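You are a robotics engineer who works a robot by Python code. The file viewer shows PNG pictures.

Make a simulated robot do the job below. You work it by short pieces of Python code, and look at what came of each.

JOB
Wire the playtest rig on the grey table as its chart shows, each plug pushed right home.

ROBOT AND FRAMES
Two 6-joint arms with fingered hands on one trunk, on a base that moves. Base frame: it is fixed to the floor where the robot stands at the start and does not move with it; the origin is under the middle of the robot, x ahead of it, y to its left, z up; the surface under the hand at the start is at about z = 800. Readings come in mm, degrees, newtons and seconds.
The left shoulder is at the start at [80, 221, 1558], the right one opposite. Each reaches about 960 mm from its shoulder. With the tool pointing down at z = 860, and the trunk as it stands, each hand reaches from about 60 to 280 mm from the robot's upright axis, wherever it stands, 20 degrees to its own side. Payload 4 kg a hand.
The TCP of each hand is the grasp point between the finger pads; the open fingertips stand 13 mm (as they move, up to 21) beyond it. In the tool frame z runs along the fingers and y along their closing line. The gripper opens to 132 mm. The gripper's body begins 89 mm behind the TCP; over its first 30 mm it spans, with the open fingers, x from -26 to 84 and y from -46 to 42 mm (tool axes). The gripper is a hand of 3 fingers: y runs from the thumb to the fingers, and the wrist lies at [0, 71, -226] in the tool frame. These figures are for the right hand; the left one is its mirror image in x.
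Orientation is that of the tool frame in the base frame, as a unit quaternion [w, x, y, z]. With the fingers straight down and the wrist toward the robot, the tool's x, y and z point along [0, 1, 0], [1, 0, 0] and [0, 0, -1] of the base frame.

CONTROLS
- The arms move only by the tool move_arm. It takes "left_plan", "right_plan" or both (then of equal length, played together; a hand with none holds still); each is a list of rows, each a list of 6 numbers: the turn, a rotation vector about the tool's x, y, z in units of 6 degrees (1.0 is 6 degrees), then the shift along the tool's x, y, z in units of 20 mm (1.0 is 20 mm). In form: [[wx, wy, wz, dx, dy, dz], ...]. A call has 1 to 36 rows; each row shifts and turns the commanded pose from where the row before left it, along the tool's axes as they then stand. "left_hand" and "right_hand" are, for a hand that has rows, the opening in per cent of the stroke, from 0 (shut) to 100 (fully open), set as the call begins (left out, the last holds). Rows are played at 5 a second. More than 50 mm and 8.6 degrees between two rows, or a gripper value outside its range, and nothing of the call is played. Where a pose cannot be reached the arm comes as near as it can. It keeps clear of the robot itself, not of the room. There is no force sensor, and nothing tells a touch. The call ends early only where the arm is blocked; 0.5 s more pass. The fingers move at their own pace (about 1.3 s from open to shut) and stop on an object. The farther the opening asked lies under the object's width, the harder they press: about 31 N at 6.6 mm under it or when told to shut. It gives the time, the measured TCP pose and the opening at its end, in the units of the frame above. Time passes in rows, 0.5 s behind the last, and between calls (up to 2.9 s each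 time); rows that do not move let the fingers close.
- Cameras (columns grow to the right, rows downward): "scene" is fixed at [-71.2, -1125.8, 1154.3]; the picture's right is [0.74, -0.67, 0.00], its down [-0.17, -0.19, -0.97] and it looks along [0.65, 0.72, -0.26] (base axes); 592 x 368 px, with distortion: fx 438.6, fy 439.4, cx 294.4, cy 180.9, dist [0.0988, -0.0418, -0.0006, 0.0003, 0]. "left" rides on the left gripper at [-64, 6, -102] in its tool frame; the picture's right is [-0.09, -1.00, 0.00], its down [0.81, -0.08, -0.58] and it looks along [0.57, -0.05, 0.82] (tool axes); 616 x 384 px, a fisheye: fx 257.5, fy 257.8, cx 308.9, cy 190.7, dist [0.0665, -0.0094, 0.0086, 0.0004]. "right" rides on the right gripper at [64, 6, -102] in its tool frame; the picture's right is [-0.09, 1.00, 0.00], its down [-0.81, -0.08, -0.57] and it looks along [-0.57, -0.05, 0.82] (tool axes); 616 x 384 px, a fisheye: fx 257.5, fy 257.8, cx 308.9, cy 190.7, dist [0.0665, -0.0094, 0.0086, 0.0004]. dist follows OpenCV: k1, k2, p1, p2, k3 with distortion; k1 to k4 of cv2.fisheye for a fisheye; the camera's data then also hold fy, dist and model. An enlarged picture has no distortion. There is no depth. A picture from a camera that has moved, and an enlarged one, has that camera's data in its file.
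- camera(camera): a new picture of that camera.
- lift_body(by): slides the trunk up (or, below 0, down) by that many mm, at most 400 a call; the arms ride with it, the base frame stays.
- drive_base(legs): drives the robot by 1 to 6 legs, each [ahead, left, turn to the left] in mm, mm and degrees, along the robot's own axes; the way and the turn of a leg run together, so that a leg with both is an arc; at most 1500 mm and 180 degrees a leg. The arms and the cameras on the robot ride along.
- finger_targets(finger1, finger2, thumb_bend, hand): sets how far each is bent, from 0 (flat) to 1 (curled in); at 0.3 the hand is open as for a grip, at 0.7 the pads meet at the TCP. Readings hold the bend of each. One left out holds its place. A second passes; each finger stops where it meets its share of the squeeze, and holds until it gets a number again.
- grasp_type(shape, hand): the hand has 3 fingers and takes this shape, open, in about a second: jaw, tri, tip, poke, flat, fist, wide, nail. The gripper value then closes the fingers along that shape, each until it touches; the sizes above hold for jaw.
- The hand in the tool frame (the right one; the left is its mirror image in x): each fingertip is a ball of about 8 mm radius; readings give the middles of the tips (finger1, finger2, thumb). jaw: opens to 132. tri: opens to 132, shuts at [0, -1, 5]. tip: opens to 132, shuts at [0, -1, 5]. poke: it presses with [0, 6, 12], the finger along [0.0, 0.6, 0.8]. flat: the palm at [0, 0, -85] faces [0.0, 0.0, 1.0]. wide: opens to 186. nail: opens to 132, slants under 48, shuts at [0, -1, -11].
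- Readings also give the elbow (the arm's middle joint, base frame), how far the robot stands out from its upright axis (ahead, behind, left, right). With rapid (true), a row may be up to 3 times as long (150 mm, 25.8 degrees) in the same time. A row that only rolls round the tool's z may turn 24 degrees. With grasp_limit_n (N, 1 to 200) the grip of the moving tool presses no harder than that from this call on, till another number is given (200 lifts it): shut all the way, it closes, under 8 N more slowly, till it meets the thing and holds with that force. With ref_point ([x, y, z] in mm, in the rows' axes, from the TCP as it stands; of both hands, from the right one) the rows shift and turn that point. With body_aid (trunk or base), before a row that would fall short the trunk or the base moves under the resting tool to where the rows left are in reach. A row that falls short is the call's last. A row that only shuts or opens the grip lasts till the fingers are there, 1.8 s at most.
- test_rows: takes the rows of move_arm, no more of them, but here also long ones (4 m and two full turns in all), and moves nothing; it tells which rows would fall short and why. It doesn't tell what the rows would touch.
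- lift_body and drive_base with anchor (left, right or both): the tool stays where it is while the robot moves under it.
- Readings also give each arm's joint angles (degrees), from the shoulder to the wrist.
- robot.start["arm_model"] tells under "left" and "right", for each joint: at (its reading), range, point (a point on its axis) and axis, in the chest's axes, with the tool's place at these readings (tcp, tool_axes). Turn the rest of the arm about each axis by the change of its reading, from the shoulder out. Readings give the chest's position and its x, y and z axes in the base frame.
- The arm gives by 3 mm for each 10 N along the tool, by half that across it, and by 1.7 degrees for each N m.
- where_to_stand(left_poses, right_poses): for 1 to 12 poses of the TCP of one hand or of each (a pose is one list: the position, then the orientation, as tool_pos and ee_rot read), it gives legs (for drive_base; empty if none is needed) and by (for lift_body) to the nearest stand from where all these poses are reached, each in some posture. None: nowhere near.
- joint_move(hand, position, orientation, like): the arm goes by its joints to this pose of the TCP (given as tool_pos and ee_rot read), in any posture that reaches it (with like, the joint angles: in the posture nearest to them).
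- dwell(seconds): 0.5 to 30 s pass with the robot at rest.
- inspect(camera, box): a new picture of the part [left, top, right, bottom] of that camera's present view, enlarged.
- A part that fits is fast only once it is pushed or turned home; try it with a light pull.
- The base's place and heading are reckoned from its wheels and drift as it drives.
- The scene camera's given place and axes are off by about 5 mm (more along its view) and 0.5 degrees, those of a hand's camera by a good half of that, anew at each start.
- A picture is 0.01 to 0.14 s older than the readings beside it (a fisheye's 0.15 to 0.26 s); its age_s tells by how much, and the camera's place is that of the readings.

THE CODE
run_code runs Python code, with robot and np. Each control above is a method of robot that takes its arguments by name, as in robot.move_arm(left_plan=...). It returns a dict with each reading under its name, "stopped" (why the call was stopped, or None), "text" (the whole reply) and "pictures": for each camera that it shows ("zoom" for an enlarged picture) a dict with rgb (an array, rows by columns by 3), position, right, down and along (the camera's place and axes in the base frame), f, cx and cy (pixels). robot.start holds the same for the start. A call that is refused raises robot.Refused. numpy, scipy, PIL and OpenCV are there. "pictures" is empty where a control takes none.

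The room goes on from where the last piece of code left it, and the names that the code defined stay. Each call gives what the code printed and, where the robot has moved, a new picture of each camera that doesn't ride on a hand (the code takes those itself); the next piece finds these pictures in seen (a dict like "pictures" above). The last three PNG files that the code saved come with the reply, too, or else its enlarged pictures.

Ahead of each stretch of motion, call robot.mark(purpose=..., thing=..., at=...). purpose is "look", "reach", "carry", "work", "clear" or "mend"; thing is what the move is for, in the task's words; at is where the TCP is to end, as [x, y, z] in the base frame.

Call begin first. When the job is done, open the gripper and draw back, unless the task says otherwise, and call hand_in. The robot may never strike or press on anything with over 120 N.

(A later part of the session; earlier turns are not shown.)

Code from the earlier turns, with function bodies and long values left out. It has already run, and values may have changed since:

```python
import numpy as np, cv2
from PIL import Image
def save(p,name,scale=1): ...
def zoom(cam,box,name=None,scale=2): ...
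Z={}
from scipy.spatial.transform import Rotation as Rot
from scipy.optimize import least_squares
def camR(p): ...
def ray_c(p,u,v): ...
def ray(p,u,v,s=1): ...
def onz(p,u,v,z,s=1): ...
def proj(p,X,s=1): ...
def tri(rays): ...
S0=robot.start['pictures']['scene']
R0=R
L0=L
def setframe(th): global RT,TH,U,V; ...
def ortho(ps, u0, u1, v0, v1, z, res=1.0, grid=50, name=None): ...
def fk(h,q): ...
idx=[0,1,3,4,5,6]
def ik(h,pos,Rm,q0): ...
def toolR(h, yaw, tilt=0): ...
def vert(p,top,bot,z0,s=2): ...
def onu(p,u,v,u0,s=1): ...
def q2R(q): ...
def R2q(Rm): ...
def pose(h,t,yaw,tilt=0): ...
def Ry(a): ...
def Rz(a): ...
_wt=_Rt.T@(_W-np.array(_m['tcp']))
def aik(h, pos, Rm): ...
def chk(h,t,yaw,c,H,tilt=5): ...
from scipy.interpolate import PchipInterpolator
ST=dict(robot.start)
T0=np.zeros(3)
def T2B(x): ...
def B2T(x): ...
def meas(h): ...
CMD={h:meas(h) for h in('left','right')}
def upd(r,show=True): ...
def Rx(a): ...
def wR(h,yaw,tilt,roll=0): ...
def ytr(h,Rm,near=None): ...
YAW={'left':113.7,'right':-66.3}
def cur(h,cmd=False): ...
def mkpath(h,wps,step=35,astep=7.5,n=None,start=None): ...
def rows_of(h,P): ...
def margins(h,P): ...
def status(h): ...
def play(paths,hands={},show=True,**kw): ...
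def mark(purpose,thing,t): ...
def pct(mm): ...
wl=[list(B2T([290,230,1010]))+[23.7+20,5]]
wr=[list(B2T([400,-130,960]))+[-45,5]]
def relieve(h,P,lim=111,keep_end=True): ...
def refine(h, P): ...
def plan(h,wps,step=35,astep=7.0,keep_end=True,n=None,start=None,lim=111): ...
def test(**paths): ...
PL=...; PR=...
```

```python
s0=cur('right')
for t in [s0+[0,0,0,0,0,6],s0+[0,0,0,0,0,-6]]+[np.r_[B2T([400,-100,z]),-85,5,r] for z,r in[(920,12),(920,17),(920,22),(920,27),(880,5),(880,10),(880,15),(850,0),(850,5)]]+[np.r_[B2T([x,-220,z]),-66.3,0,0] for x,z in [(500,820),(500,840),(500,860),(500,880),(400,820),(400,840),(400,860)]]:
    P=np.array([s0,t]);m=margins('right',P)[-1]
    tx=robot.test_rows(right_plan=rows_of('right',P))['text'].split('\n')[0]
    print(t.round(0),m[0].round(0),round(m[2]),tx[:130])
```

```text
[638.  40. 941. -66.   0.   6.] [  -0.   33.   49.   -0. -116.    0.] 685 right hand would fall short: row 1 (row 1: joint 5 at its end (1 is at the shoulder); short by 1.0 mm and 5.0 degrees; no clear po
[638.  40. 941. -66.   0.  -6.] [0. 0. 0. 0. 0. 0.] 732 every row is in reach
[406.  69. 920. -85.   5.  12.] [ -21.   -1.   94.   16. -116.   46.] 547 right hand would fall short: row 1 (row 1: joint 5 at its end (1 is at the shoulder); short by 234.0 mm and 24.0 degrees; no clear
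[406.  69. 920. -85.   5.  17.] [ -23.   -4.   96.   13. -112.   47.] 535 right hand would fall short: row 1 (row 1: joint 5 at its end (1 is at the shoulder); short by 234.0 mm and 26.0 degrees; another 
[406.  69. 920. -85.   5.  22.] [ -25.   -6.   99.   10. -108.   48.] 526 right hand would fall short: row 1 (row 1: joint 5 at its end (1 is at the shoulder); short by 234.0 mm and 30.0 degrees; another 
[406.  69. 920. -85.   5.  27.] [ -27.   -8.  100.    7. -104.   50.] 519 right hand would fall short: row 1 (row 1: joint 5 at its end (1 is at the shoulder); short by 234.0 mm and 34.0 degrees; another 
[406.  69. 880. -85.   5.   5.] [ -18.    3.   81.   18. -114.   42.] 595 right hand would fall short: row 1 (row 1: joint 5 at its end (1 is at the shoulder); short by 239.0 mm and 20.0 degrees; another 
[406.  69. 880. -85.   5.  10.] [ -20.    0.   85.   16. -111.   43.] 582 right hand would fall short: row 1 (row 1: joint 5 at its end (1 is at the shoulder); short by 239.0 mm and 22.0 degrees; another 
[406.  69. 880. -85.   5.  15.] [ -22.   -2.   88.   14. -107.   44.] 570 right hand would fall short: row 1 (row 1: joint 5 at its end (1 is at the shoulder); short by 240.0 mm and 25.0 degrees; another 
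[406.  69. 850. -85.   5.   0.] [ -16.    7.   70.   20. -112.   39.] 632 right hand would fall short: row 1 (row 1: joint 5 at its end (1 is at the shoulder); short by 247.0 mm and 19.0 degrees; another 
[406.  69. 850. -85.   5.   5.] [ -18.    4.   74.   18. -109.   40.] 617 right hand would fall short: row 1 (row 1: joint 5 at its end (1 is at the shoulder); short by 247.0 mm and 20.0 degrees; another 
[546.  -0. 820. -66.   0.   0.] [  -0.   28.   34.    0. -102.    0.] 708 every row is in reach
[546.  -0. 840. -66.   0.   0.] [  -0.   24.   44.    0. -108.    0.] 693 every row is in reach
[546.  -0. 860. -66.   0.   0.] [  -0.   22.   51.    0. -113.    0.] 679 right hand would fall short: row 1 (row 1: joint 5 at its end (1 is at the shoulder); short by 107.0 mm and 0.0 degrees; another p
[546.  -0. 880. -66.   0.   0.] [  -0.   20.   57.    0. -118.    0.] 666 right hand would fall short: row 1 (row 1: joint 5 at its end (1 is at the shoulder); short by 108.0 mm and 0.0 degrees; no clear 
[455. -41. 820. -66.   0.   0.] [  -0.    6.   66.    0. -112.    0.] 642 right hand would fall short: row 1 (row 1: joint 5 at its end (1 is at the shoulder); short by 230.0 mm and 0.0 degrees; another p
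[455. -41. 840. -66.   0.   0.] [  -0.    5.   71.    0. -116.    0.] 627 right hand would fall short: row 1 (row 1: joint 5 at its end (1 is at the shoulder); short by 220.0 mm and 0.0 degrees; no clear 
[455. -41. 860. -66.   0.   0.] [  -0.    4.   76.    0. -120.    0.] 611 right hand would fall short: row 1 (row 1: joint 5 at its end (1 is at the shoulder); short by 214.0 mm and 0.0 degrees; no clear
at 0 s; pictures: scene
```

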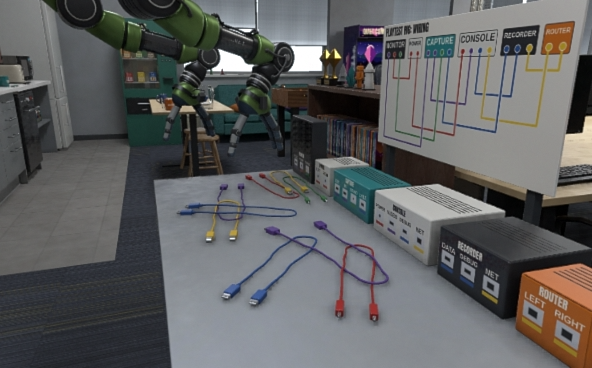

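```python
PL=plan('left',[list(B2T([555,110,905]))+[98,3],list(B2T([450,180,915]))+[62,12],list(B2T([340,250,980]))+[33.7,25]],keep_end=False,lim=110)
PR=plan('right',[list(B2T([560,-205,885]))+[-69,1,0],list(B2T([470,-150,868]))+[-78,3,8],list(B2T([400,-100,875]))+[-85,5,14]],keep_end=False,n=len(PL)-1,lim=110)
print(PL[-1],PR[-1])
rows={'left_plan':rows_of('left',PL),'right_plan':rows_of('right',PR)};n=max(map(len,rows.values()))
tx=robot.test_rows(**{k:v+[[0]*6]*(n-len(v)) for k,v in rows.items()})['text'];print(tx)
if 'short' not in tx:
    mark('reach','yellow cable plug',PR[-1])
    play({'left':PL,'right':PR},{'left':pct(34),'right':pct(34)})
    L1=robot.camera(camera='left')['pictures']['left'];save(L1,'a.png',2)
    R1=robot.camera(camera='right')['pictures']['right'];save(R1,'b.png',2)
    print(ST['text'])
```

```text
left 16 rows; margins [0, 0, 2, 5, 5, 5, 5, 5, 5, 5, 5, 5, 6, 10, 15, 20, 23]
right 18 rows; margins [1, 0, 2, 5, 5, 5, 6, 5, 5, 5, 5, 5, 5, 5, 5, 6, 7, 8, 8]
[210.84 365.58 980.    33.7   25.     0.  ] [406.46  69.21 875.   -85.     5.    14.  ]
every row is in reach
left fingertips at the last pose, as now bent (base frame): [[343.0, 177.0, 971.0], [365.0, 181.0, 981.0], [328.0, 325.0, 977.0]]
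right fingertips at the last pose, as now bent (base frame): [[471.0, -113.0, 890.0], [463.0, -136.0, 892.0], [330.0, -78.0, 856.0]]
left t=5.0 [208.54 367.08 979.6   33.94  25.18   0.06] gap 34.6 q [-18. -31. 122. -46. -91. -54.] chestz 1559.0
right t=5.0 [403.67  67.11 876.   -84.96   5.13  14.02] gap 33.3 q [ -22.   -2.   86.   14. -107.   44.] chestz 1559.0
time_s: 5.0
left_tool_pos: [338.5, 252.3, 979.6]
left_ee_rot: [-0.02, 0.972, 0.087, 0.217]
left_finger_gap: 34.6
left_shape: jaw
left_bend: [0.6, 0.6, 0.59]
left_fingertips: [[-11.9, 23.9, 5.0], [13.0, 24.1, 5.9], [0.5, -25.8, 3.9]]
left_joint angles: [-17.7, -30.7, 0.0, 121.6, -46.1, -91.3, -53.8]
left_elbow: [-68.2, 271.2, 1214.4]
right_tool_pos: [396.6, -100.8, 876.0]
right_ee_rot: [0.125, 0.809, 0.574, 0.035]
right_finger_gap: 33.3
right_shape: jaw
right_bend: [0.6, 0.6, 0.6]
right_fingertips: [[12.1, 25.4, 4.4], [-11.8, 24.9, 4.5], [-0.8, -26.0, 4.9]]
right_joint angles: [-21.8, -1.9, 0.0, 86.4, 14.1, -106.8, 44.3]
right_elbow: [105.9, -212.7, 1183.5]
left joints allow a turn about the tool's z of: [80.0, -130.0]
right joints allow a turn about the tool's z of: [120.0, -30.0]
trunk travel left (down, up): [-811.0, 29.0]
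robot x, y, heading: [0.9, 0.8, 0.0]
stands out: [480.0, 290.0, 333.0, 313.0]
chest position: [1.4, -0.2, 1559.0]
chest axes: [[1.0, 0.0, -0.0009], [0.0, 1.0, -0.0003], [0.0009, 0.0003, 1.0]]
at 5 s; pictures: scene, a.png, b.png
```

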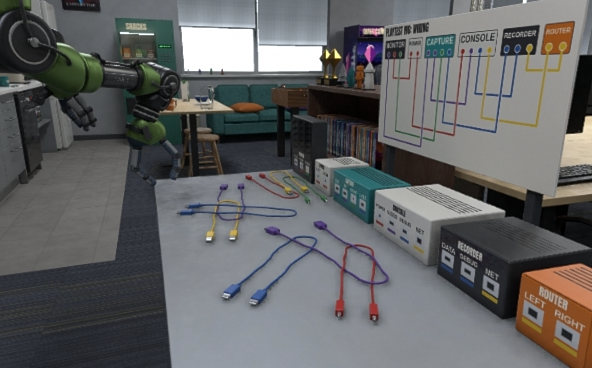

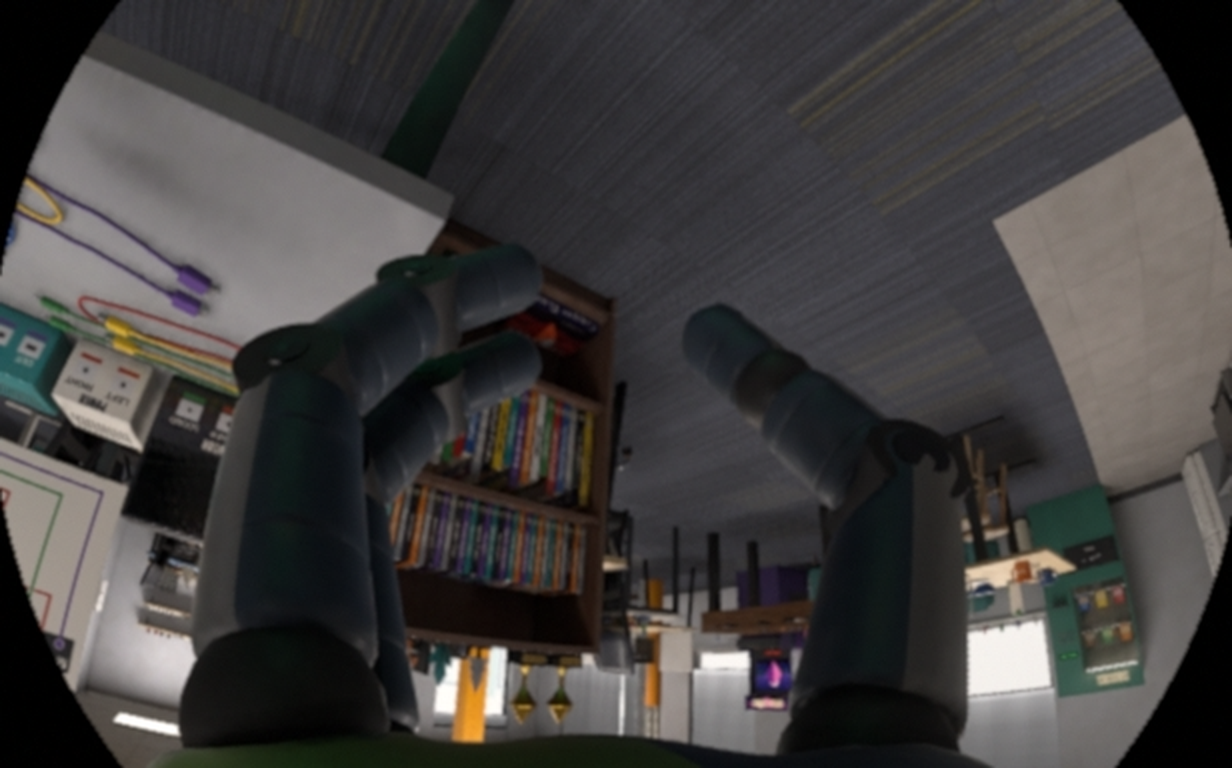

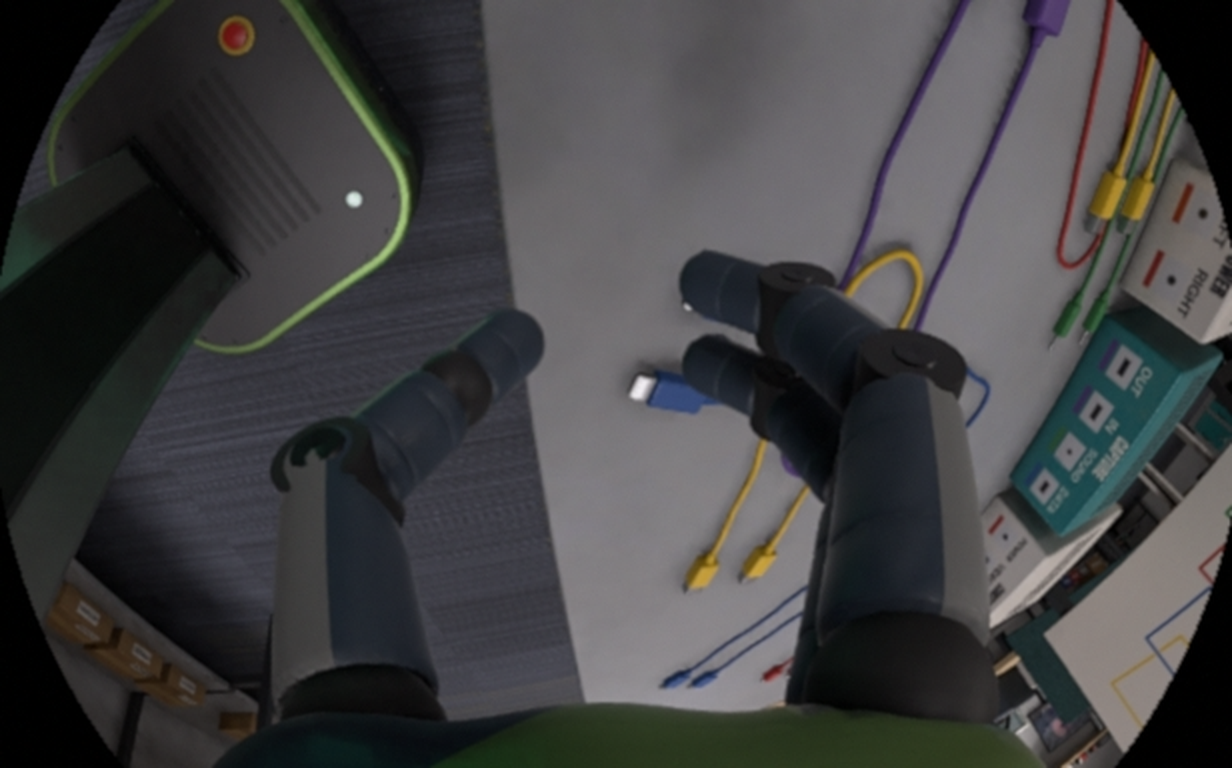

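```python
zoom('scene',[120,135,200,195],'a.png')
zR=zoom('right',[130,100,500,300],'b.png',1.5)
zL=zoom('left',[120,0,300,130],'c.png',1.2)
def toolpt(h,p,u,v,x,s=2):
    o,d=ray(p,u,v,s);P,Rm=meas(h);o=Rm.T@(o-P);d=Rm.T@d;return o+d*(x-o[0])/d[0]
print('rear finger dip',toolpt('right',R1,797,277,21),'pip',toolpt('right',R1,912,357,22),'tip',toolpt('right',R1,710,285,12))
print('thumb pip',toolpt('right',R1,318,450,11),'dip',toolpt('right',R1,457,390,0),'tip',toolpt('right',R1,512,340,0))
print('table corner',B2T(onz(L1,444,222,801,2)))
for uv in [(383,158),(428,175),(480,3),(513,3)]:
    print([onu(L1,*uv,u0,2) for u0 in (420,450,480)])
print('base',[onz(R1,*uv,z,2) for z in (200,300) for uv in [(410,180),(395,255),(245,352),(290,5)]])
```

```text
rear finger dip [21.   41.14 -3.39] pip [ 22.    50.43 -37.54] tip [12.   25.15 14.5 ]
thumb pip [ 11.   -53.94 -37.21] dip [  0.   -36.93  -5.06] tip [  0.   -27.11  16.41]
table corner [379.51 348.36 801.  ]
[array([420.  , 292.3 , 728.86]), array([450.  , 290.93, 696.44]), array([480.  , 289.55, 664.03])]
[array([420.  , 329.93, 723.16]), array([450.  , 332.43, 690.16]), array([480.  , 334.93, 657.16])]
[array([420.  , 293.08, 402.55]), array([450.  , 291.78, 336.52]), array([480.  , 290.49, 270.49])]
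[array([420.  , 328.29, 348.03]), array([450.  , 330.62, 276.38]), array([480.  , 332.95, 204.73])]
base [array([ 218.54, -161.57,  200.  ]), array([ 129.97, -247.03,  200.  ]), array([-204.53, -233.31,  200.  ]), array([216.31, 136.25, 200.  ]), array([ 242.85, -143.84,  300.  ]), array([ 165.79, -218.19,  300.  ]), array([-125.25, -206.26,  300.  ]), array([240.91, 115.28, 300.  ])]
at 5 s; pictures: a.png, b.png, c.png
```

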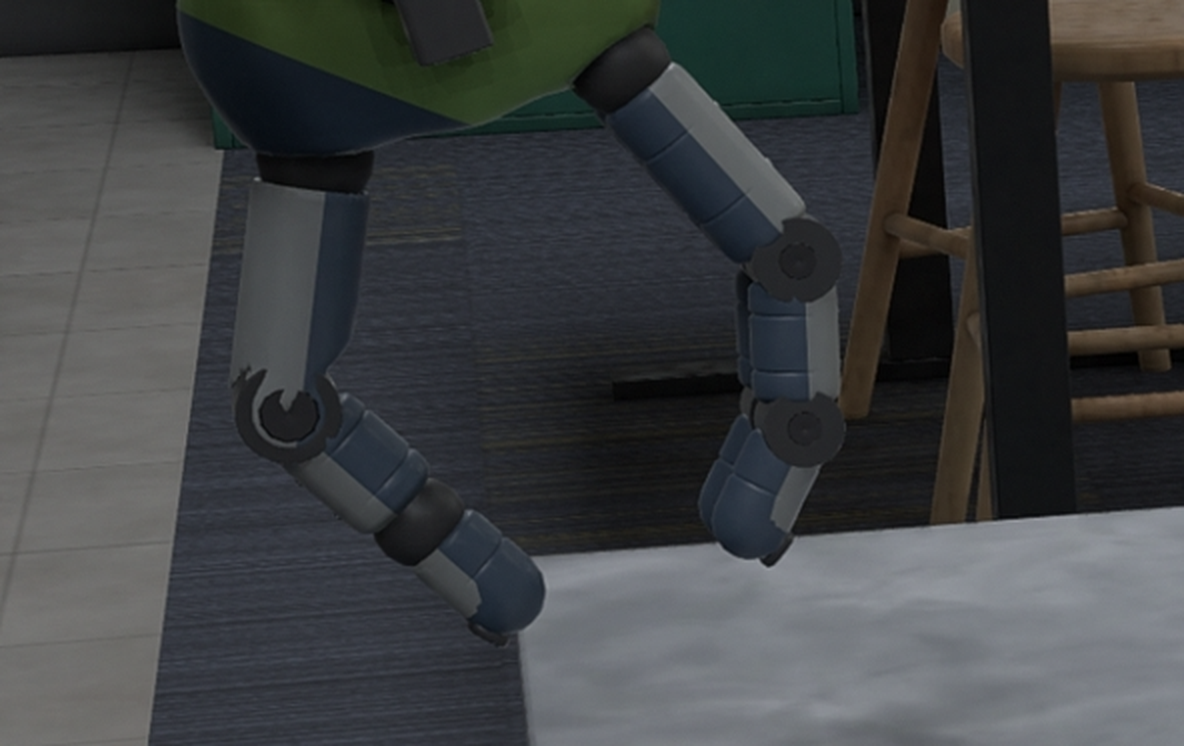

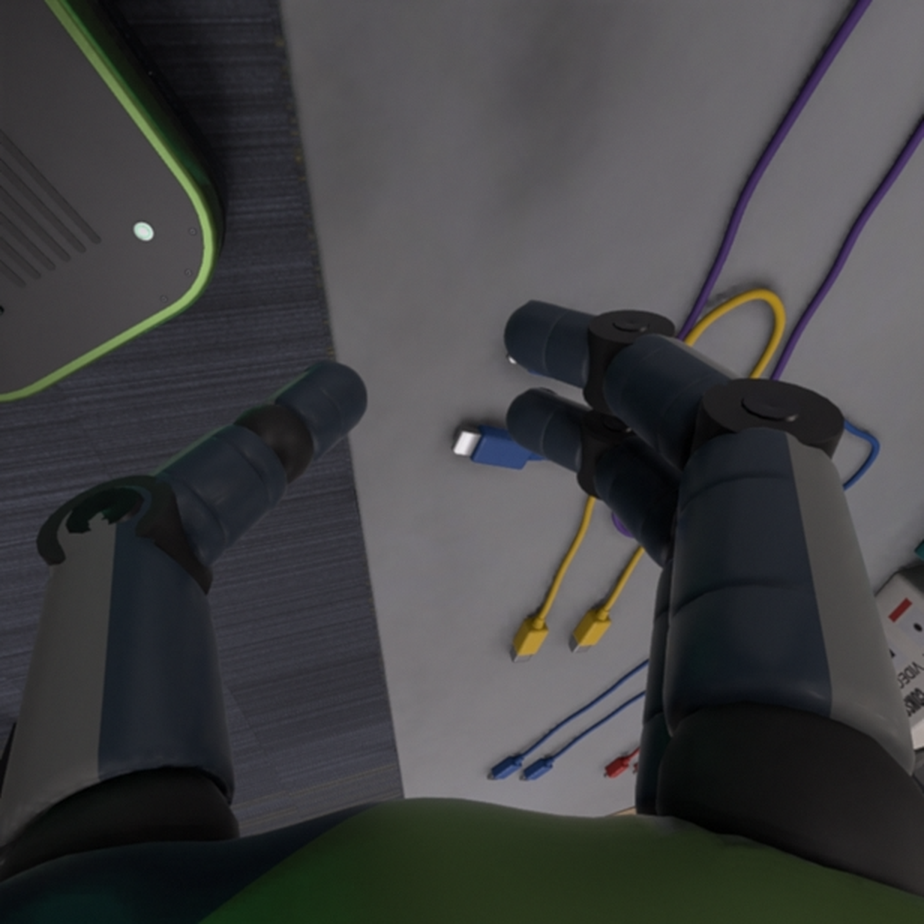

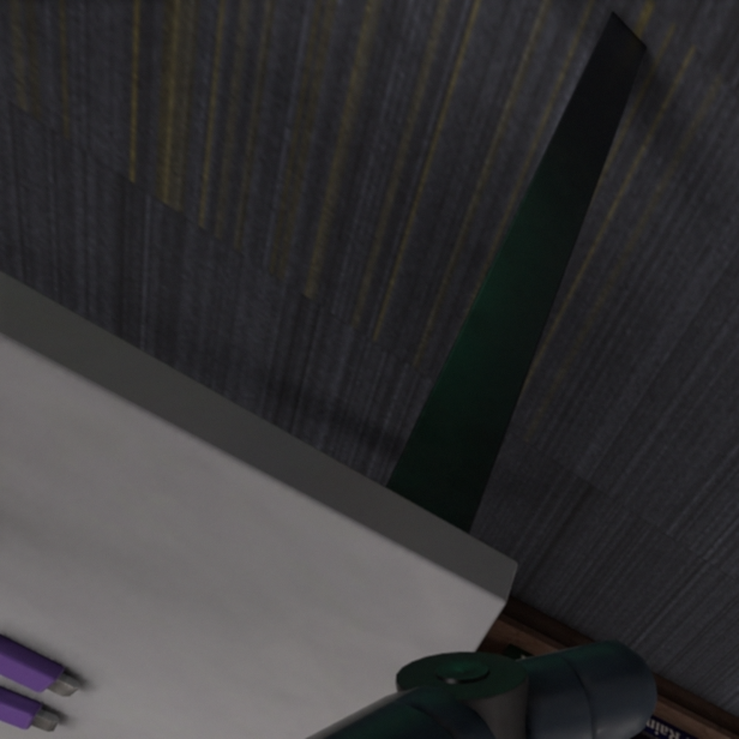

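```python
def draw(p,polys,name,scale=1.5,crop=None,flip=False,lw=1):
    im=cv2.resize(np.ascontiguousarray(p['rgb']).astype(np.uint8),None,fx=scale,fy=scale,interpolation=cv2.INTER_CUBIC)
    for pl in polys:
        X,col=pl[0],pl[1];uv=proj(p,np.array(X),scale)
        if len(uv)==1: cv2.drawMarker(im,tuple(int(round(x)) for x in uv[0]),col,cv2.MARKER_CROSS,12,1)
        else: cv2.polylines(im,[np.round(uv*16).astype(np.int32)],False,col,lw,cv2.LINE_AA,4)
    if crop: im=im[crop[1]:crop[3],crop[0]:crop[2]]
    if flip: im=im[::-1,::-1]
    if name: Image.fromarray(np.ascontiguousarray(im)).save(name)
    return im
def sil(p,C,r):
    d=C-p['position'];D=np.linalg.norm(d);d/=D;a=np.cross(d,[0.1,0.2,1]);a/=np.linalg.norm(a);b=np.cross(d,a)
    t=np.linspace(0,2*np.pi,60);rr=r*np.sqrt(1-(r/D)**2)
    return C-d*r*r/D+rr*(np.outer(np.cos(t),a)+np.outer(np.sin(t),b))
def look(cam,X,size,base=None):
    # enlarged picture round the world point X; size in px of the plain picture
    b=base or robot.camera(camera=cam)['pictures'][cam]
    u,v=proj(b,X)[0];h,w=b['rgb'].shape[:2];sy=size if cam!='scene' else size*0.62
    box=[max(0,u-size/2),max(0,v-sy/2),min(w,u+size/2),min(h,v+sy/2)]
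    p=zoom(cam,box)
    if cam!='scene': p['tcp']=meas(cam);p['tips']=np.array(ST[cam+'_fingertips'])
    return p
CAL=[]
for h,nm in(('right','a.png'),('left','b.png')):
    P,Rm=meas(h);p=look(h,P+Rm@[0,0,5],170);print(p['f'],p['cx'],p['cy'],p['along'])
    draw(p,[(sil(p,P+Rm@t,8),(255,255,0)) for t in p['tips']],nm);CAL.append((h,p))
P,Rm=meas('right');p=look('scene',P,90,S0);draw(p,[(sil(p,P+Rm@np.array(t),8),(255,255,0)) for t in ST['right_fingertips']],'c.png');CAL.append(('scene',p))
```

```text
867.6 318.9 363.9 [-0.08 -0.65 -0.75]
865.3 303.6 375.0 [ 0.84  0.2  -0.5 ]
at 5 s; pictures: a.png, b.png, c.png
```

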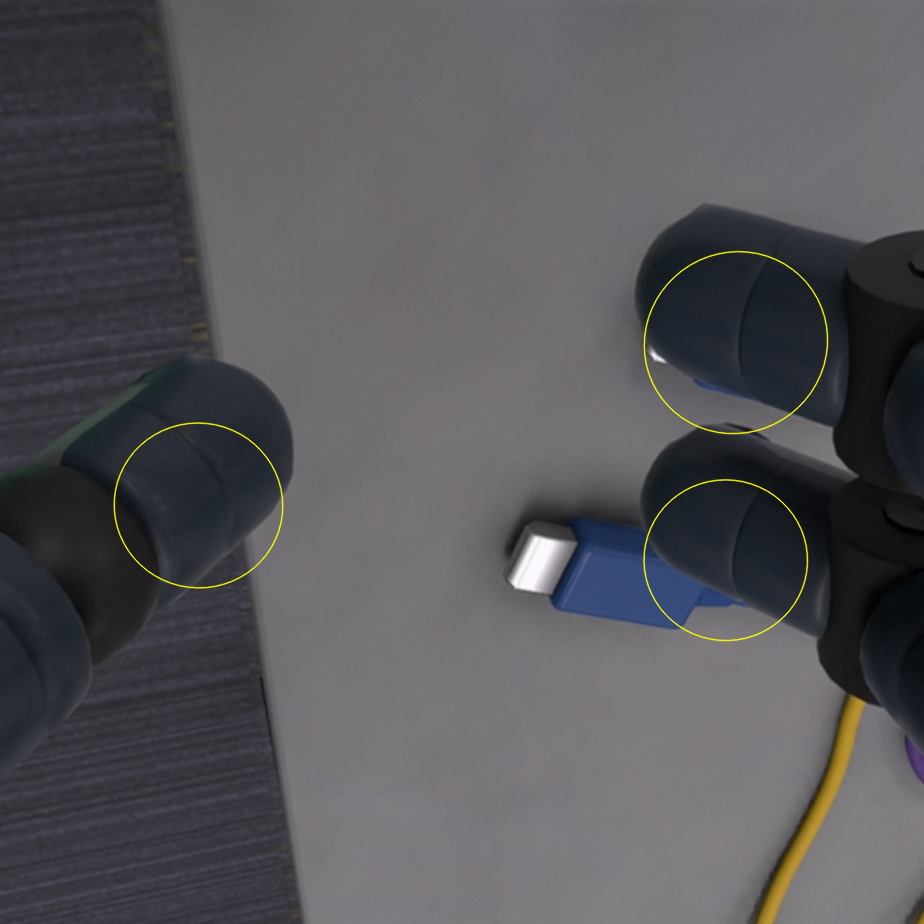

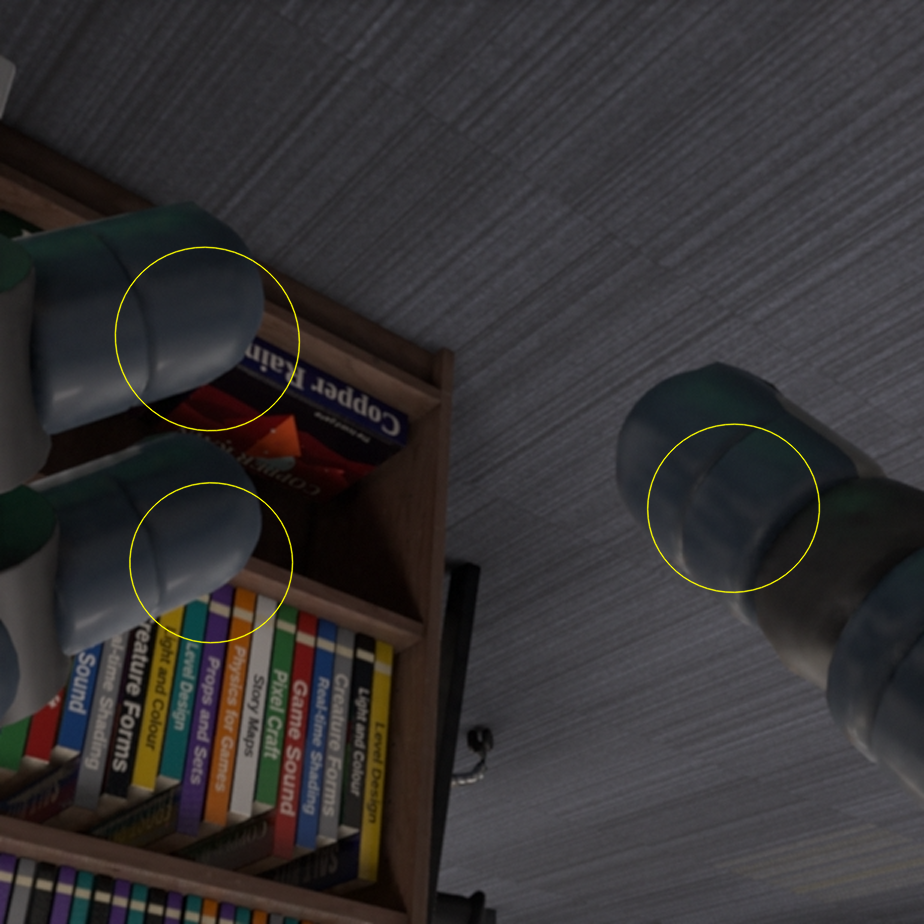

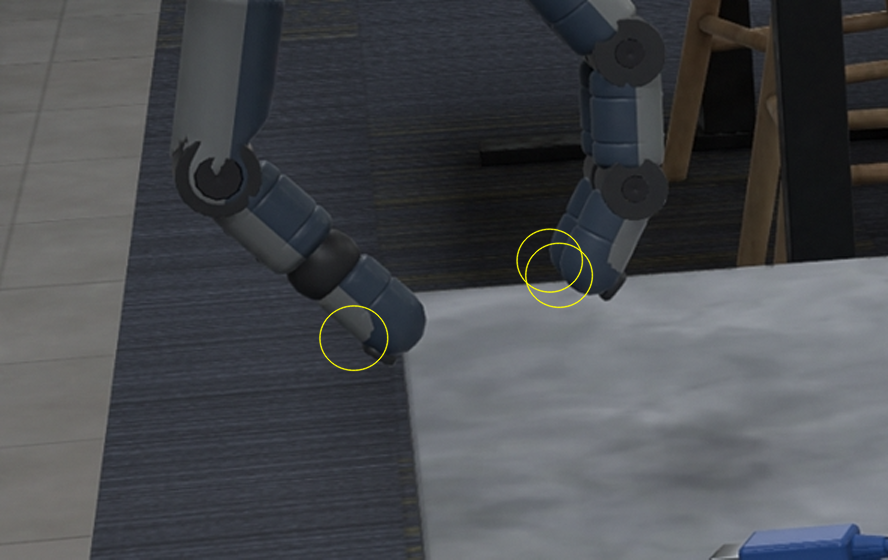

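```python
NAMES=['Mon1','Mon2','Mon3','Pow1','Pow2','Cap1','Cap2','Cap3','Cap4','Con1','Con2','Con3','Con4','Rec1','Rec2','Rec3','Rou1','Rou2']
KIND=dict(zip(NAMES,'PRGRRPPGBRPBYBBYYY'))
pix=[('b5',660,69),('b5',724,110),('b5',794,155),('b5',924,239),('b5',1008,291),('b6',239,175),('b6',296,210),('b6',359,251),('b6',427,293),('b6',556,377),('b6',643,432),('b6',739,494),('b6',846,559),('b3',396,161),('b3',502,229),('b3',623,304),('b3',841,442),('b3',1013,555)]
PS={n:onu(Z[k],u,v,845,2) for n,(k,u,v) in zip(NAMES,pix)}
for n in NAMES: print(n,PS[n])
SZ={}
for b,ns in dict(Mon=NAMES[0:3],Pow=NAMES[3:5],CapA=NAMES[5:9],ConA=NAMES[9:13],Rec=NAMES[13:16],Rou=NAMES[16:18]).items():
    SZ[b]=look('scene',T2B(np.mean([PS[n] for n in ns],0)),100 if b not in('Rou','Rec') else 130,S0)
def face(ps,u0,v0,v1,z0,z1,res=.25):
    vs=np.arange(v1,v0,-res);zs=np.arange(z1,z0,-res);ZZ,VV=np.meshgrid(zs,vs,indexing='ij')
    X=T2B(np.stack([np.full(VV.size,u0),VV.ravel(),ZZ.ravel()],1));out=np.zeros(VV.shape+(3,),np.uint8)
    for p in ps:
        uv=proj(p,X).astype(np.float32).reshape(VV.shape+(2,));h,w=p['rgb'].shape[:2]
        ok=(uv[...,0]>=0)&(uv[...,0]<=w-1)&(uv[...,1]>=0)&(uv[...,1]<=h-1)
        out[ok]=cv2.remap(np.ascontiguousarray(p['rgb']).astype(np.uint8),uv[...,0],uv[...,1],cv2.INTER_CUBIC)[ok]
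    return out
ims=[face(list(SZ.values()),845,v-360,v,795,900,.3) for v in (340,-15,-380)]
Image.fromarray(np.vstack(ims)).save('a.png')
RZ1=[look('right',T2B([832,v,839]),100,R1) for v in (60,-110,-330)]
LZ1=[look('left',T2B([832,v,839]),100,L1) for v in (200,60,-70)]
Image.fromarray(np.vstack([np.hstack([p['rgb'] for p in RZ1]),np.hstack([p['rgb'] for p in LZ1])]).astype(np.uint8)).resize((1386,924)).save('b.png')
```

```text
Mon1 [845.   303.56 841.07]
Mon2 [845.   248.65 840.98]
Mon3 [845.   192.74 840.84]
Pow1 [845.    98.94 840.5 ]
Pow2 [845.    44.38 840.86]
Cap1 [845.   -38.35 840.31]
Cap2 [845.   -85.99 840.76]
Cap3 [ 845.   -134.68  840.45]
Cap4 [ 845.   -182.98  840.86]
Con1 [ 845.   -264.49  840.28]
Con2 [ 845.   -313.02  840.4 ]
Con3 [ 845.   -361.58  840.17]
Con4 [ 845.   -410.24  840.97]
Rec1 [ 845.   -490.61  839.9 ]
Rec2 [ 845.   -539.02  839.78]
Rec3 [ 845.   -587.54  840.39]
Rou1 [ 845.   -661.01  840.59]
Rou2 [ 845.   -709.23  839.78]
at 5 s; pictures: a.png, b.png
```

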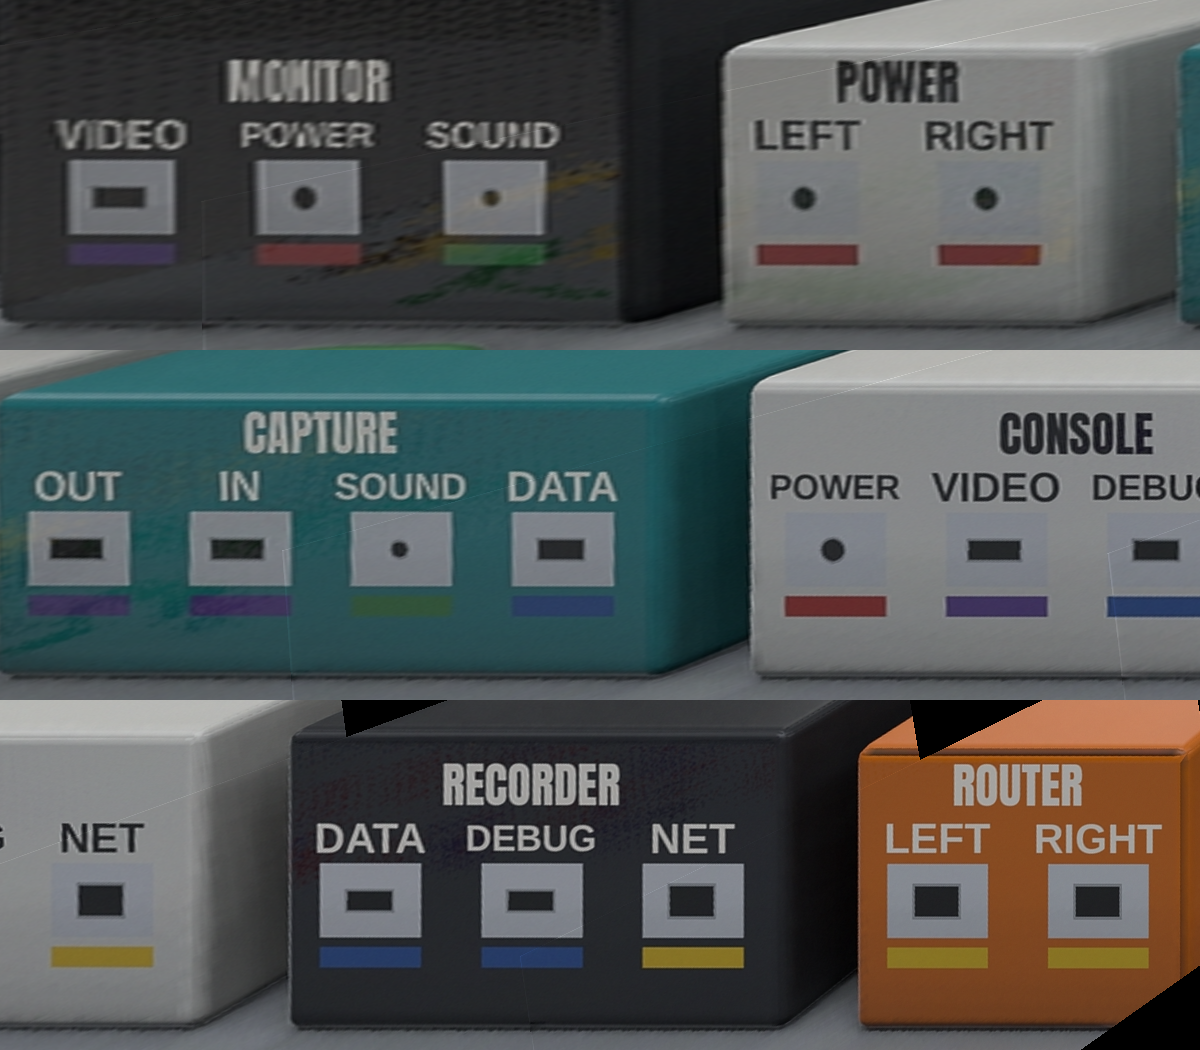

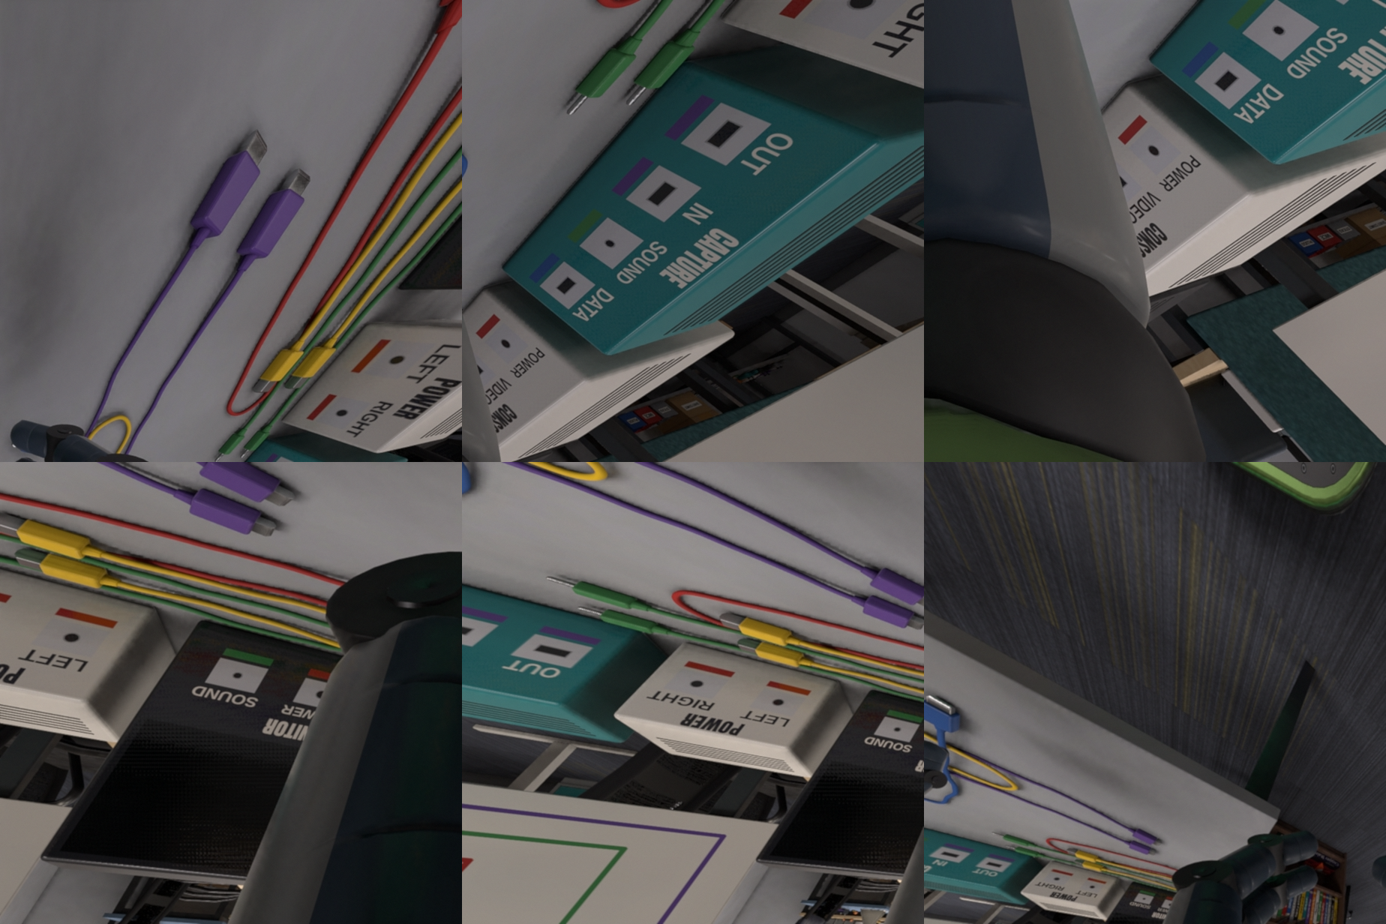

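```python
from scipy.ndimage import map_coordinates, gaussian_filter, gaussian_filter1d
BOXES=['Mon','Pow','Cap','Con','Rec','Rou'];NP=dict(Mon=3,Pow=2,Cap=4,Con=4,Rec=3,Rou=2)
M=dict(he={'left':np.zeros(6),'right':np.zeros(6),'scene':np.zeros(6)},stand={0:np.array([0,0,-23.7])},
       box={b:np.array([832,np.mean([PS[n][1] for n in NAMES if n[:3]==b])-10,0.]) for b in BOXES},pitch=np.array([54.,54,48,48,48,48]),zp=np.array([839.5]))
STAND=0
def portpose(n,M_=None):
    M_=M_ or M;b=n[:3];u,v,a=M_['box'][b];k=int(n[3])-1;Rb=Rz(a)
    return np.array([u,v,M_['zp'][0]])+Rb@[0,((NP[b]-1)/2-k)*M_['pitch'][BOXES.index(b)],0],Rb
def camT(p,M_=None):
    # corrected camera pose in the table frame
    M_=M_ or M;Rn=p['Rn'];e=M_['he'][p['cam']]
    Rc=Rn@Rot.from_rotvec(np.radians(e[3:])).as_matrix();o=p['on']+Rn@e[:3]
    s=M_['stand'][0 if p['cam']=='scene' else p['stand']];Rs=Rz(s[2])
    return Rs.T@(o-[s[0],s[1],0]),Rs.T@Rc
def tag(p,cam):
    if 'cam' not in p: p.update(cam=cam,stand=STAND,Rn=camR(p),on=np.array(p['position'],float))
    return p
def cal(p,M_=None):
    o,Rc=camT(p,M_);q=dict(p);q.update(position=o,right=Rc[:,0],down=Rc[:,1],along=Rc[:,2]);return q
for k in Z: tag(Z[k],'scene')
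for k in SZ: tag(SZ[k],'scene')
tag(S0,'scene')
for p in [R0,R1,zR]+RZ1+[CAL[0][1]]: tag(p,'right')
for p in [L0,L1]+LZ1+[CAL[1][1]]: tag(p,'left')
tag(CAL[2][1],'scene')
def us(u,v,s): return np.array([(u+.5)/s-.5,(v+.5)/s-.5])
PTS=[(Z[k],n,us(u,v,2)) for n,(k,u,v) in zip(NAMES,pix)]
PTS+=[(R0,n,us(*q,2)) for n,q in dict(Mon3=(1103,109),Pow1=(1013,270),Cap2=(836,513),Cap3=(797,557),Cap4=(764,594)).items()]
PTS+=[(RZ1[0],n,us(*q,.75)) for n,q in dict(Pow1=(397,359),Pow2=(343,420)).items()]
PTS+=[(RZ1[1],n,us(q[0]-462,q[1],.75)) for n,q in dict(Cap1=(724,136),Cap2=(662,193),Cap3=(610,243),Cap4=(565,286),Con1=(505,343)).items()]
PTS+=[(LZ1[0],n,us(q[0],q[1]-462,.75)) for n,q in dict(Pow1=(71,637),Mon3=(237,675)).items()]
PTS+=[(LZ1[1],n,us(q[0]-462,q[1]-462,.75)) for n,q in dict(Cap1=(547,648),Pow2=(697,684),Pow1=(774,705),Mon3=(895,729)).items()]
import copy
def pack(M_,keys): return np.concatenate([M_[k[0]][k[1]] if len(k)==2 else M_[k[0]] for k in keys])
def unpack(x,keys):
    M_=copy.deepcopy(M);i=0
    for k in keys:
        a=M_[k[0]][k[1]] if len(k)==2 else M_[k[0]];a[:]=x[i:i+len(a)];i+=len(a)
    return M_
def prior(M_):
    r=[M_['he']['scene']/[5,5,8,.5,.5,.5],M_['he']['left']/[3,3,4,.3,.3,.3],M_['he']['right']/[3,3,4,.3,.3,.3],(M_['pitch']-[54,54,48,48,48,48])/.15]
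    r.append([M_['box'][b][2]/.3 for b in BOXES]);uu=np.array([M_['box'][b][0] for b in BOXES]);r.append(np.diff(uu,2)/1.)
    return np.concatenate(r)
def res_pts(M_): return np.concatenate([(proj(cal(p,M_),portpose(n,M_)[0]-[.4,0,0])[0]-uv)/.7 for p,n,uv in PTS])
keys=[('he','scene'),('he','left'),('he','right'),('zp',),('pitch',)]+[('box',b) for b in BOXES]
s=least_squares(lambda x:(lambda m:np.r_[res_pts(m),prior(m)])(unpack(x,keys)),pack(M,keys))
M=unpack(s.x,keys);print(M);print(res_pts(M).round(1))
```

```text
{'he': {'left': array([-6.06,  0.71,  2.5 , -0.09,  0.16, -0.33]), 'right': array([-1.71,  4.96, -3.53, -0.39,  0.04,  0.36]), 'scene': array([-6.17, -1.35, -5.42, -0.12, -0.09,  0.14])}, 'stand': {0: array([  0. ,   0. , -23.7])}, 'box': {'Mon': array([830.3 , 230.09,   0.08]), 'Pow': array([831.15,  56.96,   0.18]), 'Cap': array([ 831.29, -123.  ,   -0.03]), 'Con': array([ 831.37, -347.76,    0.16]), 'Rec': array([ 831.5 , -547.4 ,    0.05]), 'Rou': array([ 831.89, -691.6 ,   -0.1 ])}, 'pitch': array([54.05, 54.  , 47.92, 47.93, 47.97, 48.01]), 'zp': array([844.1])}
[  0.3   1.    0.2   0.9  -0.8  -0.    0.1  -1.2   0.4  -0.1  -0.3  -1.3   0.2   0.1  -0.1  -0.6  -0.2   0.5  -0.1  -0.3   0.    0.    0.1  -0.5  -0.2   1.5
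   0.   -0.6   0.2  -0.7  -0.    0.8  -0.4   0.9   0.3  -0.7   0.3   0.3   0.4   0.8  -0.3   0.5   0.8  -0.6   0.9  -1.7   1.9   3.9  -1.3 -11.6  -0.7  -0.1
  -1.1   3.6  -0.8   1.8   1.4  -0.9   0.3  -0.2  -2.1   1.   -1.7   1.2   2.1   2.8  -4.8  -1.5   5.4  -5.4   2.2   0.9]
at 5 s; pictures: none, as the robot has not moved
```

```python
HOLE=dict(P=(15.4,6.2),B=(13.4,6.0),Y=(13.0,9.4),R=6.8,G=4.8)
def rect_pts(w,h,n,m,cz=0,u=0,ins=.15):
    a=np.linspace(-.5+ins,.5-ins,n)*w;b=np.linspace(-.5+ins,.5-ins,m)*h;X=[];N=[]
    for s_ in(-1,1):
        X+=[[u,x,cz+s_*h/2] for x in a];N+=[[0,0,s_]]*n
        X+=[[u,s_*w/2,cz+z] for z in b];N+=[[0,s_,0]]*m
    return np.array(X,float),np.array(N,float)
def port_model(n):
    # points, outward normals, part id (0 plate,1 bar,2 hole)
    A=rect_pts(30,22,7,5,ins=.1);B=rect_pts(30,6,7,1,cz=-17,ins=.1);B[0][[7,15],2]=-17;k=KIND[n]
    if k in'RG':
        t=np.linspace(0,2*np.pi,12,endpoint=False);N=np.stack([0*t,np.cos(t),np.sin(t)],1);C=(N*HOLE[k]/2+[-.35,0,0],N)
    else: C=rect_pts(*HOLE[k],5,2,u=-.35,ins=.2)
    return np.vstack([A[0],B[0],C[0]]),np.vstack([A[1],B[1],C[1]]),np.r_[[0]*len(A[0]),[1]*len(B[0]),[2]*len(C[0])]
def prep(p):
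    if 'img' not in p: p['img']=gaussian_filter(p['rgb'].astype(np.float32),(.6,.6,0))
    return p['img']
def find_edges(p,uv,nn,rad,tl=2.,sign=None):
    im=prep(p);h,w=im.shape[:2];ss=np.arange(-rad-2,rad+2.01,.5);tt=np.linspace(-tl,tl,5);tn=np.stack([-nn[:,1],nn[:,0]],1)
    G=uv[:,None,None,:]+ss[None,:,None,None]*nn[:,None,None,:]+tt[None,None,:,None]*tn[:,None,None,:]
    pr=np.stack([map_coordinates(im[...,c],[G[...,1],G[...,0]],order=1,mode='nearest').mean(2) for c in range(3)],-1)
    g3=gaussian_filter1d(pr,1.5,axis=1,order=1)*2;g=np.linalg.norm(g3,axis=2)
    if sign is not None: g=np.where((g3.sum(2)*sign[:,None]>=0),g,0)
    gw=g*np.exp(-.5*(ss/(1.2*rad))**2);gw[:,:4]=0;gw[:,-4:]=0
    i=np.clip(gw.argmax(1),1,len(ss)-2);r=np.arange(len(uv));a,b,c=g[r,i-1],g[r,i],g[r,i+1]
    ok=(b>=a)&(b>=c)&(uv[:,0]>3)&(uv[:,0]<w-4)&(uv[:,1]>3)&(uv[:,1]<h-4)
    d=ss[i]+.5*np.clip(.5*(a-c)/np.minimum(a-2*b+c,-1e-6),-1,1)
    return d,b*ok
def img_normals(q,X,N,T):
    uv=proj(q,X);t=proj(q,X+.1*T)-uv;t/=np.linalg.norm(t,axis=1)[:,None]+1e-12;nn=np.stack([-t[:,1],t[:,0]],1)
    s_=np.sign(((proj(q,X+.1*N)-uv)*nn).sum(1));return uv,nn*s_[:,None]
def port_obs(p,n,radmm,q=None,shift=None,thr=3.):
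    q=q or cal(p);c,Rb=portpose(n);X,N,part=port_model(n);T=np.cross(N,[1,0,0])
    uv,nn=img_normals(q,c+X@Rb.T,N@Rb.T,T@Rb.T)
    if shift is not None: uv=uv+shift
    sc=np.abs(((proj(q,c+(X+N)@Rb.T)-proj(q,c+X@Rb.T))*nn).sum(1))
    rad=max(1.5,radmm*np.median(sc));sg=np.where(part==2,1,np.where((part==0)&(n[:3] not in('Pow','Con')),-1,0))
    d,g=find_edges(p,uv,nn,rad,tl=max(1,.5*np.median(sc)),sign=sg)
    ok=(g>thr)&~((part==0)&(n[:3] in('Pow','Con')))
    return dict(p=p,n=n,X=X[ok],N=N[ok],part=part[ok],m=(uv+d[:,None]*nn)[ok],nn=nn[ok],d=d[ok],sc=sc[ok])
M['pn']={};M['dim']=np.zeros(5)
def camT(p,M_=None):
    M_=M_ or M;Rn=p['Rn'];o=p['on'];e=M_['he'][p['cam']];k=p.get('pid')
    Rc=Rn@Rot.from_rotvec(np.radians(e[3:])).as_matrix();o=o+Rn@e[:3]
    if k in M_['pn']:
        e=M_['pn'][k];Q=Rot.from_rotvec(np.radians(e[3:])).as_matrix();c=p['on']+Rn[:,2]*120;o=c+Q@(o-c)+e[:3];Rc=Q@Rc
    s=M_['stand'][0 if p['cam']=='scene' else p['stand']];Rs=Rz(s[2])
    return Rs.T@(o-[s[0],s[1],0]),Rs.T@Rc
R0['pid']='R0'
for p in RZ1+[R1,zR,CAL[0][1]]: p['pid']='R1'
for p in LZ1+[L1,CAL[1][1]]: p['pid']='L1'
for k in('R0','R1','L1'): M['pn'][k]=np.zeros(6)
OBS=[]
for p,n,uv in PTS:
    o=port_obs(p,n,1.5,shift=uv-proj(cal(p),portpose(n)[0])[0]);OBS.append(o)
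for b,p in SZ.items():
    for n in NAMES:
        if n[:3]==b[:3]: OBS.append(port_obs(p,n,1.5))
def res_obs(M_,obs):
    out=[];cache={}
    for o in obs:
        k=id(o['p'])
        if k not in cache: cache[k]=cal(o['p'],M_)
        c,Rb=portpose(o['n'],M_);X=o['X']+o['N']*M_['dim'][o['part']][:,None];X[o['part']==2,0]+=M_['dim'][3]
        out.append(((proj(cache[k],c+X@Rb.T)-o['m'])*o['nn']).sum(1))
    return out
def prior2(M_): return np.r_[prior(M_),np.concatenate([e/[.3,.3,.3,.1,.1,.1] for e in M_['pn'].values()]),M_['dim']/.3]
def ba(obs,keys,extra=None):
    global M
    def f(x):
        m=unpack(x,keys);r=np.concatenate(res_obs(m,obs))/.5;r=np.sign(r)*np.sqrt(2*np.log1p(r*r/2))/2
        return np.r_[r,prior2(m),extra(m) if extra else []]
    s=least_squares(f,pack(M,keys),max_nfev=25,x_scale=1.);M=unpack(s.x,keys)
    return np.sqrt(np.diag(np.linalg.inv(s.jac.T@s.jac)))
keys+= [('dim',)]+[('pn',k) for k in M['pn']]
import time;t=time.time()
sd=ba(OBS,keys);OBS=[port_obs(o['p'],o['n'],.8) for o in OBS];sd=ba(OBS,keys)
print(time.time()-t);print(M);print(sd[:19])
print([(o['n'],o['p']['cam'][0],len(r),round(float(np.median(np.abs(r))),2)) for o,r in zip(OBS,res_obs(M,OBS))])
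```

```text
23.345906734466553
{'he': {'left': array([-0.84,  0.64,  2.91, -0.1 ,  0.15, -0.03]), 'right': array([ 2.08,  4.48,  0.7 , -0.01,  0.03,  0.07]), 'scene': array([-7.01,  1.34, -3.5 , -0.21,  0.08,  0.13])}, 'stand': {0: array([  0. ,   0. , -23.7])}, 'box': {'Mon': array([834.35, 232.26,   0.14]), 'Pow': array([834.47,  58.36,  -0.  ]), 'Cap': array([ 834.58, -121.23,    0.03]), 'Con': array([ 834.69, -345.51,    0.06]), 'Rec': array([ 834.84, -545.17,    0.03]), 'Rou': array([ 834.94, -689.94,   -0.01])}, 'pitch': array([54.13, 53.97, 47.88, 47.92, 48.  , 47.98]), 'zp': array([838.35]), 'pn': {'R0': array([ 0.1 ,  0.02,  0.02, -0.01, -0.03,  0.07]), 'R1': array([-0.1 , -0.02, -0.01,  0.04,  0.  , -0.07]), 'L1': array([ 0.02, -0.  , -0.  ,  0.01, -0.01,  0.02])}, 'dim': array([ 0.1 ,  0.05, -0.08,  0.08,  0.  ])}
[2.81 2.6  2.54 0.04 0.11 0.13 2.07 2.56 2.87 0.19 0.21 0.16 1.88 1.83 2.49 0.11 0.16 0.15 2.27]
[('Mon1', 's', 42, 0.09), ('Mon2', 's', 52, 0.11), ('Mon3', 's', 45, 0.18), ('Pow1', 's', 25, 0.04), ('Pow2', 's', 27, 0.04), ('Cap1', 's', 49, 0.05), ('Cap2', 's', 50, 0.04), ('Cap3', 's', 50, 0.08), ('Cap4', 's', 50, 0.05), ('Con1', 's', 27, 0.09), ('Con2', 's', 26, 0.04), ('Con3', 's', 25, 0.11), ('Con4', 's', 25, 0.11), ('Rec1', 's', 49, 0.1), ('Rec2', 's', 46, 0.07), ('Rec3', 's', 32, 0.1), ('Rou1', 's', 46, 0.09), ('Rou2', 's', 43, 0.12), ('Mon3', 'r', 36, 0.03), ('Pow1', 'r', 24, 0.13), ('Cap2', 'r', 40, 0.13), ('Cap3', 'r', 42, 0.18), ('Cap4', 'r', 34, 0.12), ('Pow1', 'r', 22, 0.06), ('Pow2', 'r', 13, 0.03), ('Cap1', 'r', 44, 0.04), ('Cap2', 'r', 35, 0.08), ('Cap3', 'r', 45, 0.08), ('Cap4', 'r', 51, 0.11), ('Con1', 'r', 20, 0.19), ('Pow1', 'l', 23, 0.25), ('Mon3', 'l', 29, 0.21), ('Cap1', 'l', 40, 0.13), ('Pow2', 'l', 22, 0.24), ('Pow1', 'l', 17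, 0.23), ('Mon3', 'l', 27, 0.25), ('Mon1', 's', 48, 0.15), ('Mon2', 's', 50, 0.09), ('Mon3', 's', 42, 0.1), ('Pow1', 's', 26, 0.04), ('Pow2', 's', 28, 0.04), ('Cap1', 's', 42, 0.11), ('Cap2', 's', 39, 0.09), ('Cap3', 's', 45, 0.05), ('Cap4', 's', 50, 0.04), ('Con1', 's', 27, 0.04), ('Con2', 's', 30, 0.13), ('Con3', 's', 26, 0.07), ('Con4', 's', 24, 0.12), ('Rec1', 's', 53, 0.06), ('Rec2', 's', 46, 0.11), ('Rec3', 's', 38, 0.15), ('Rou1', 's', 50, 0.21), ('Rou2', 's', 49, 0.15)]
at 5 s; pictures: none, as the robot has not moved
```

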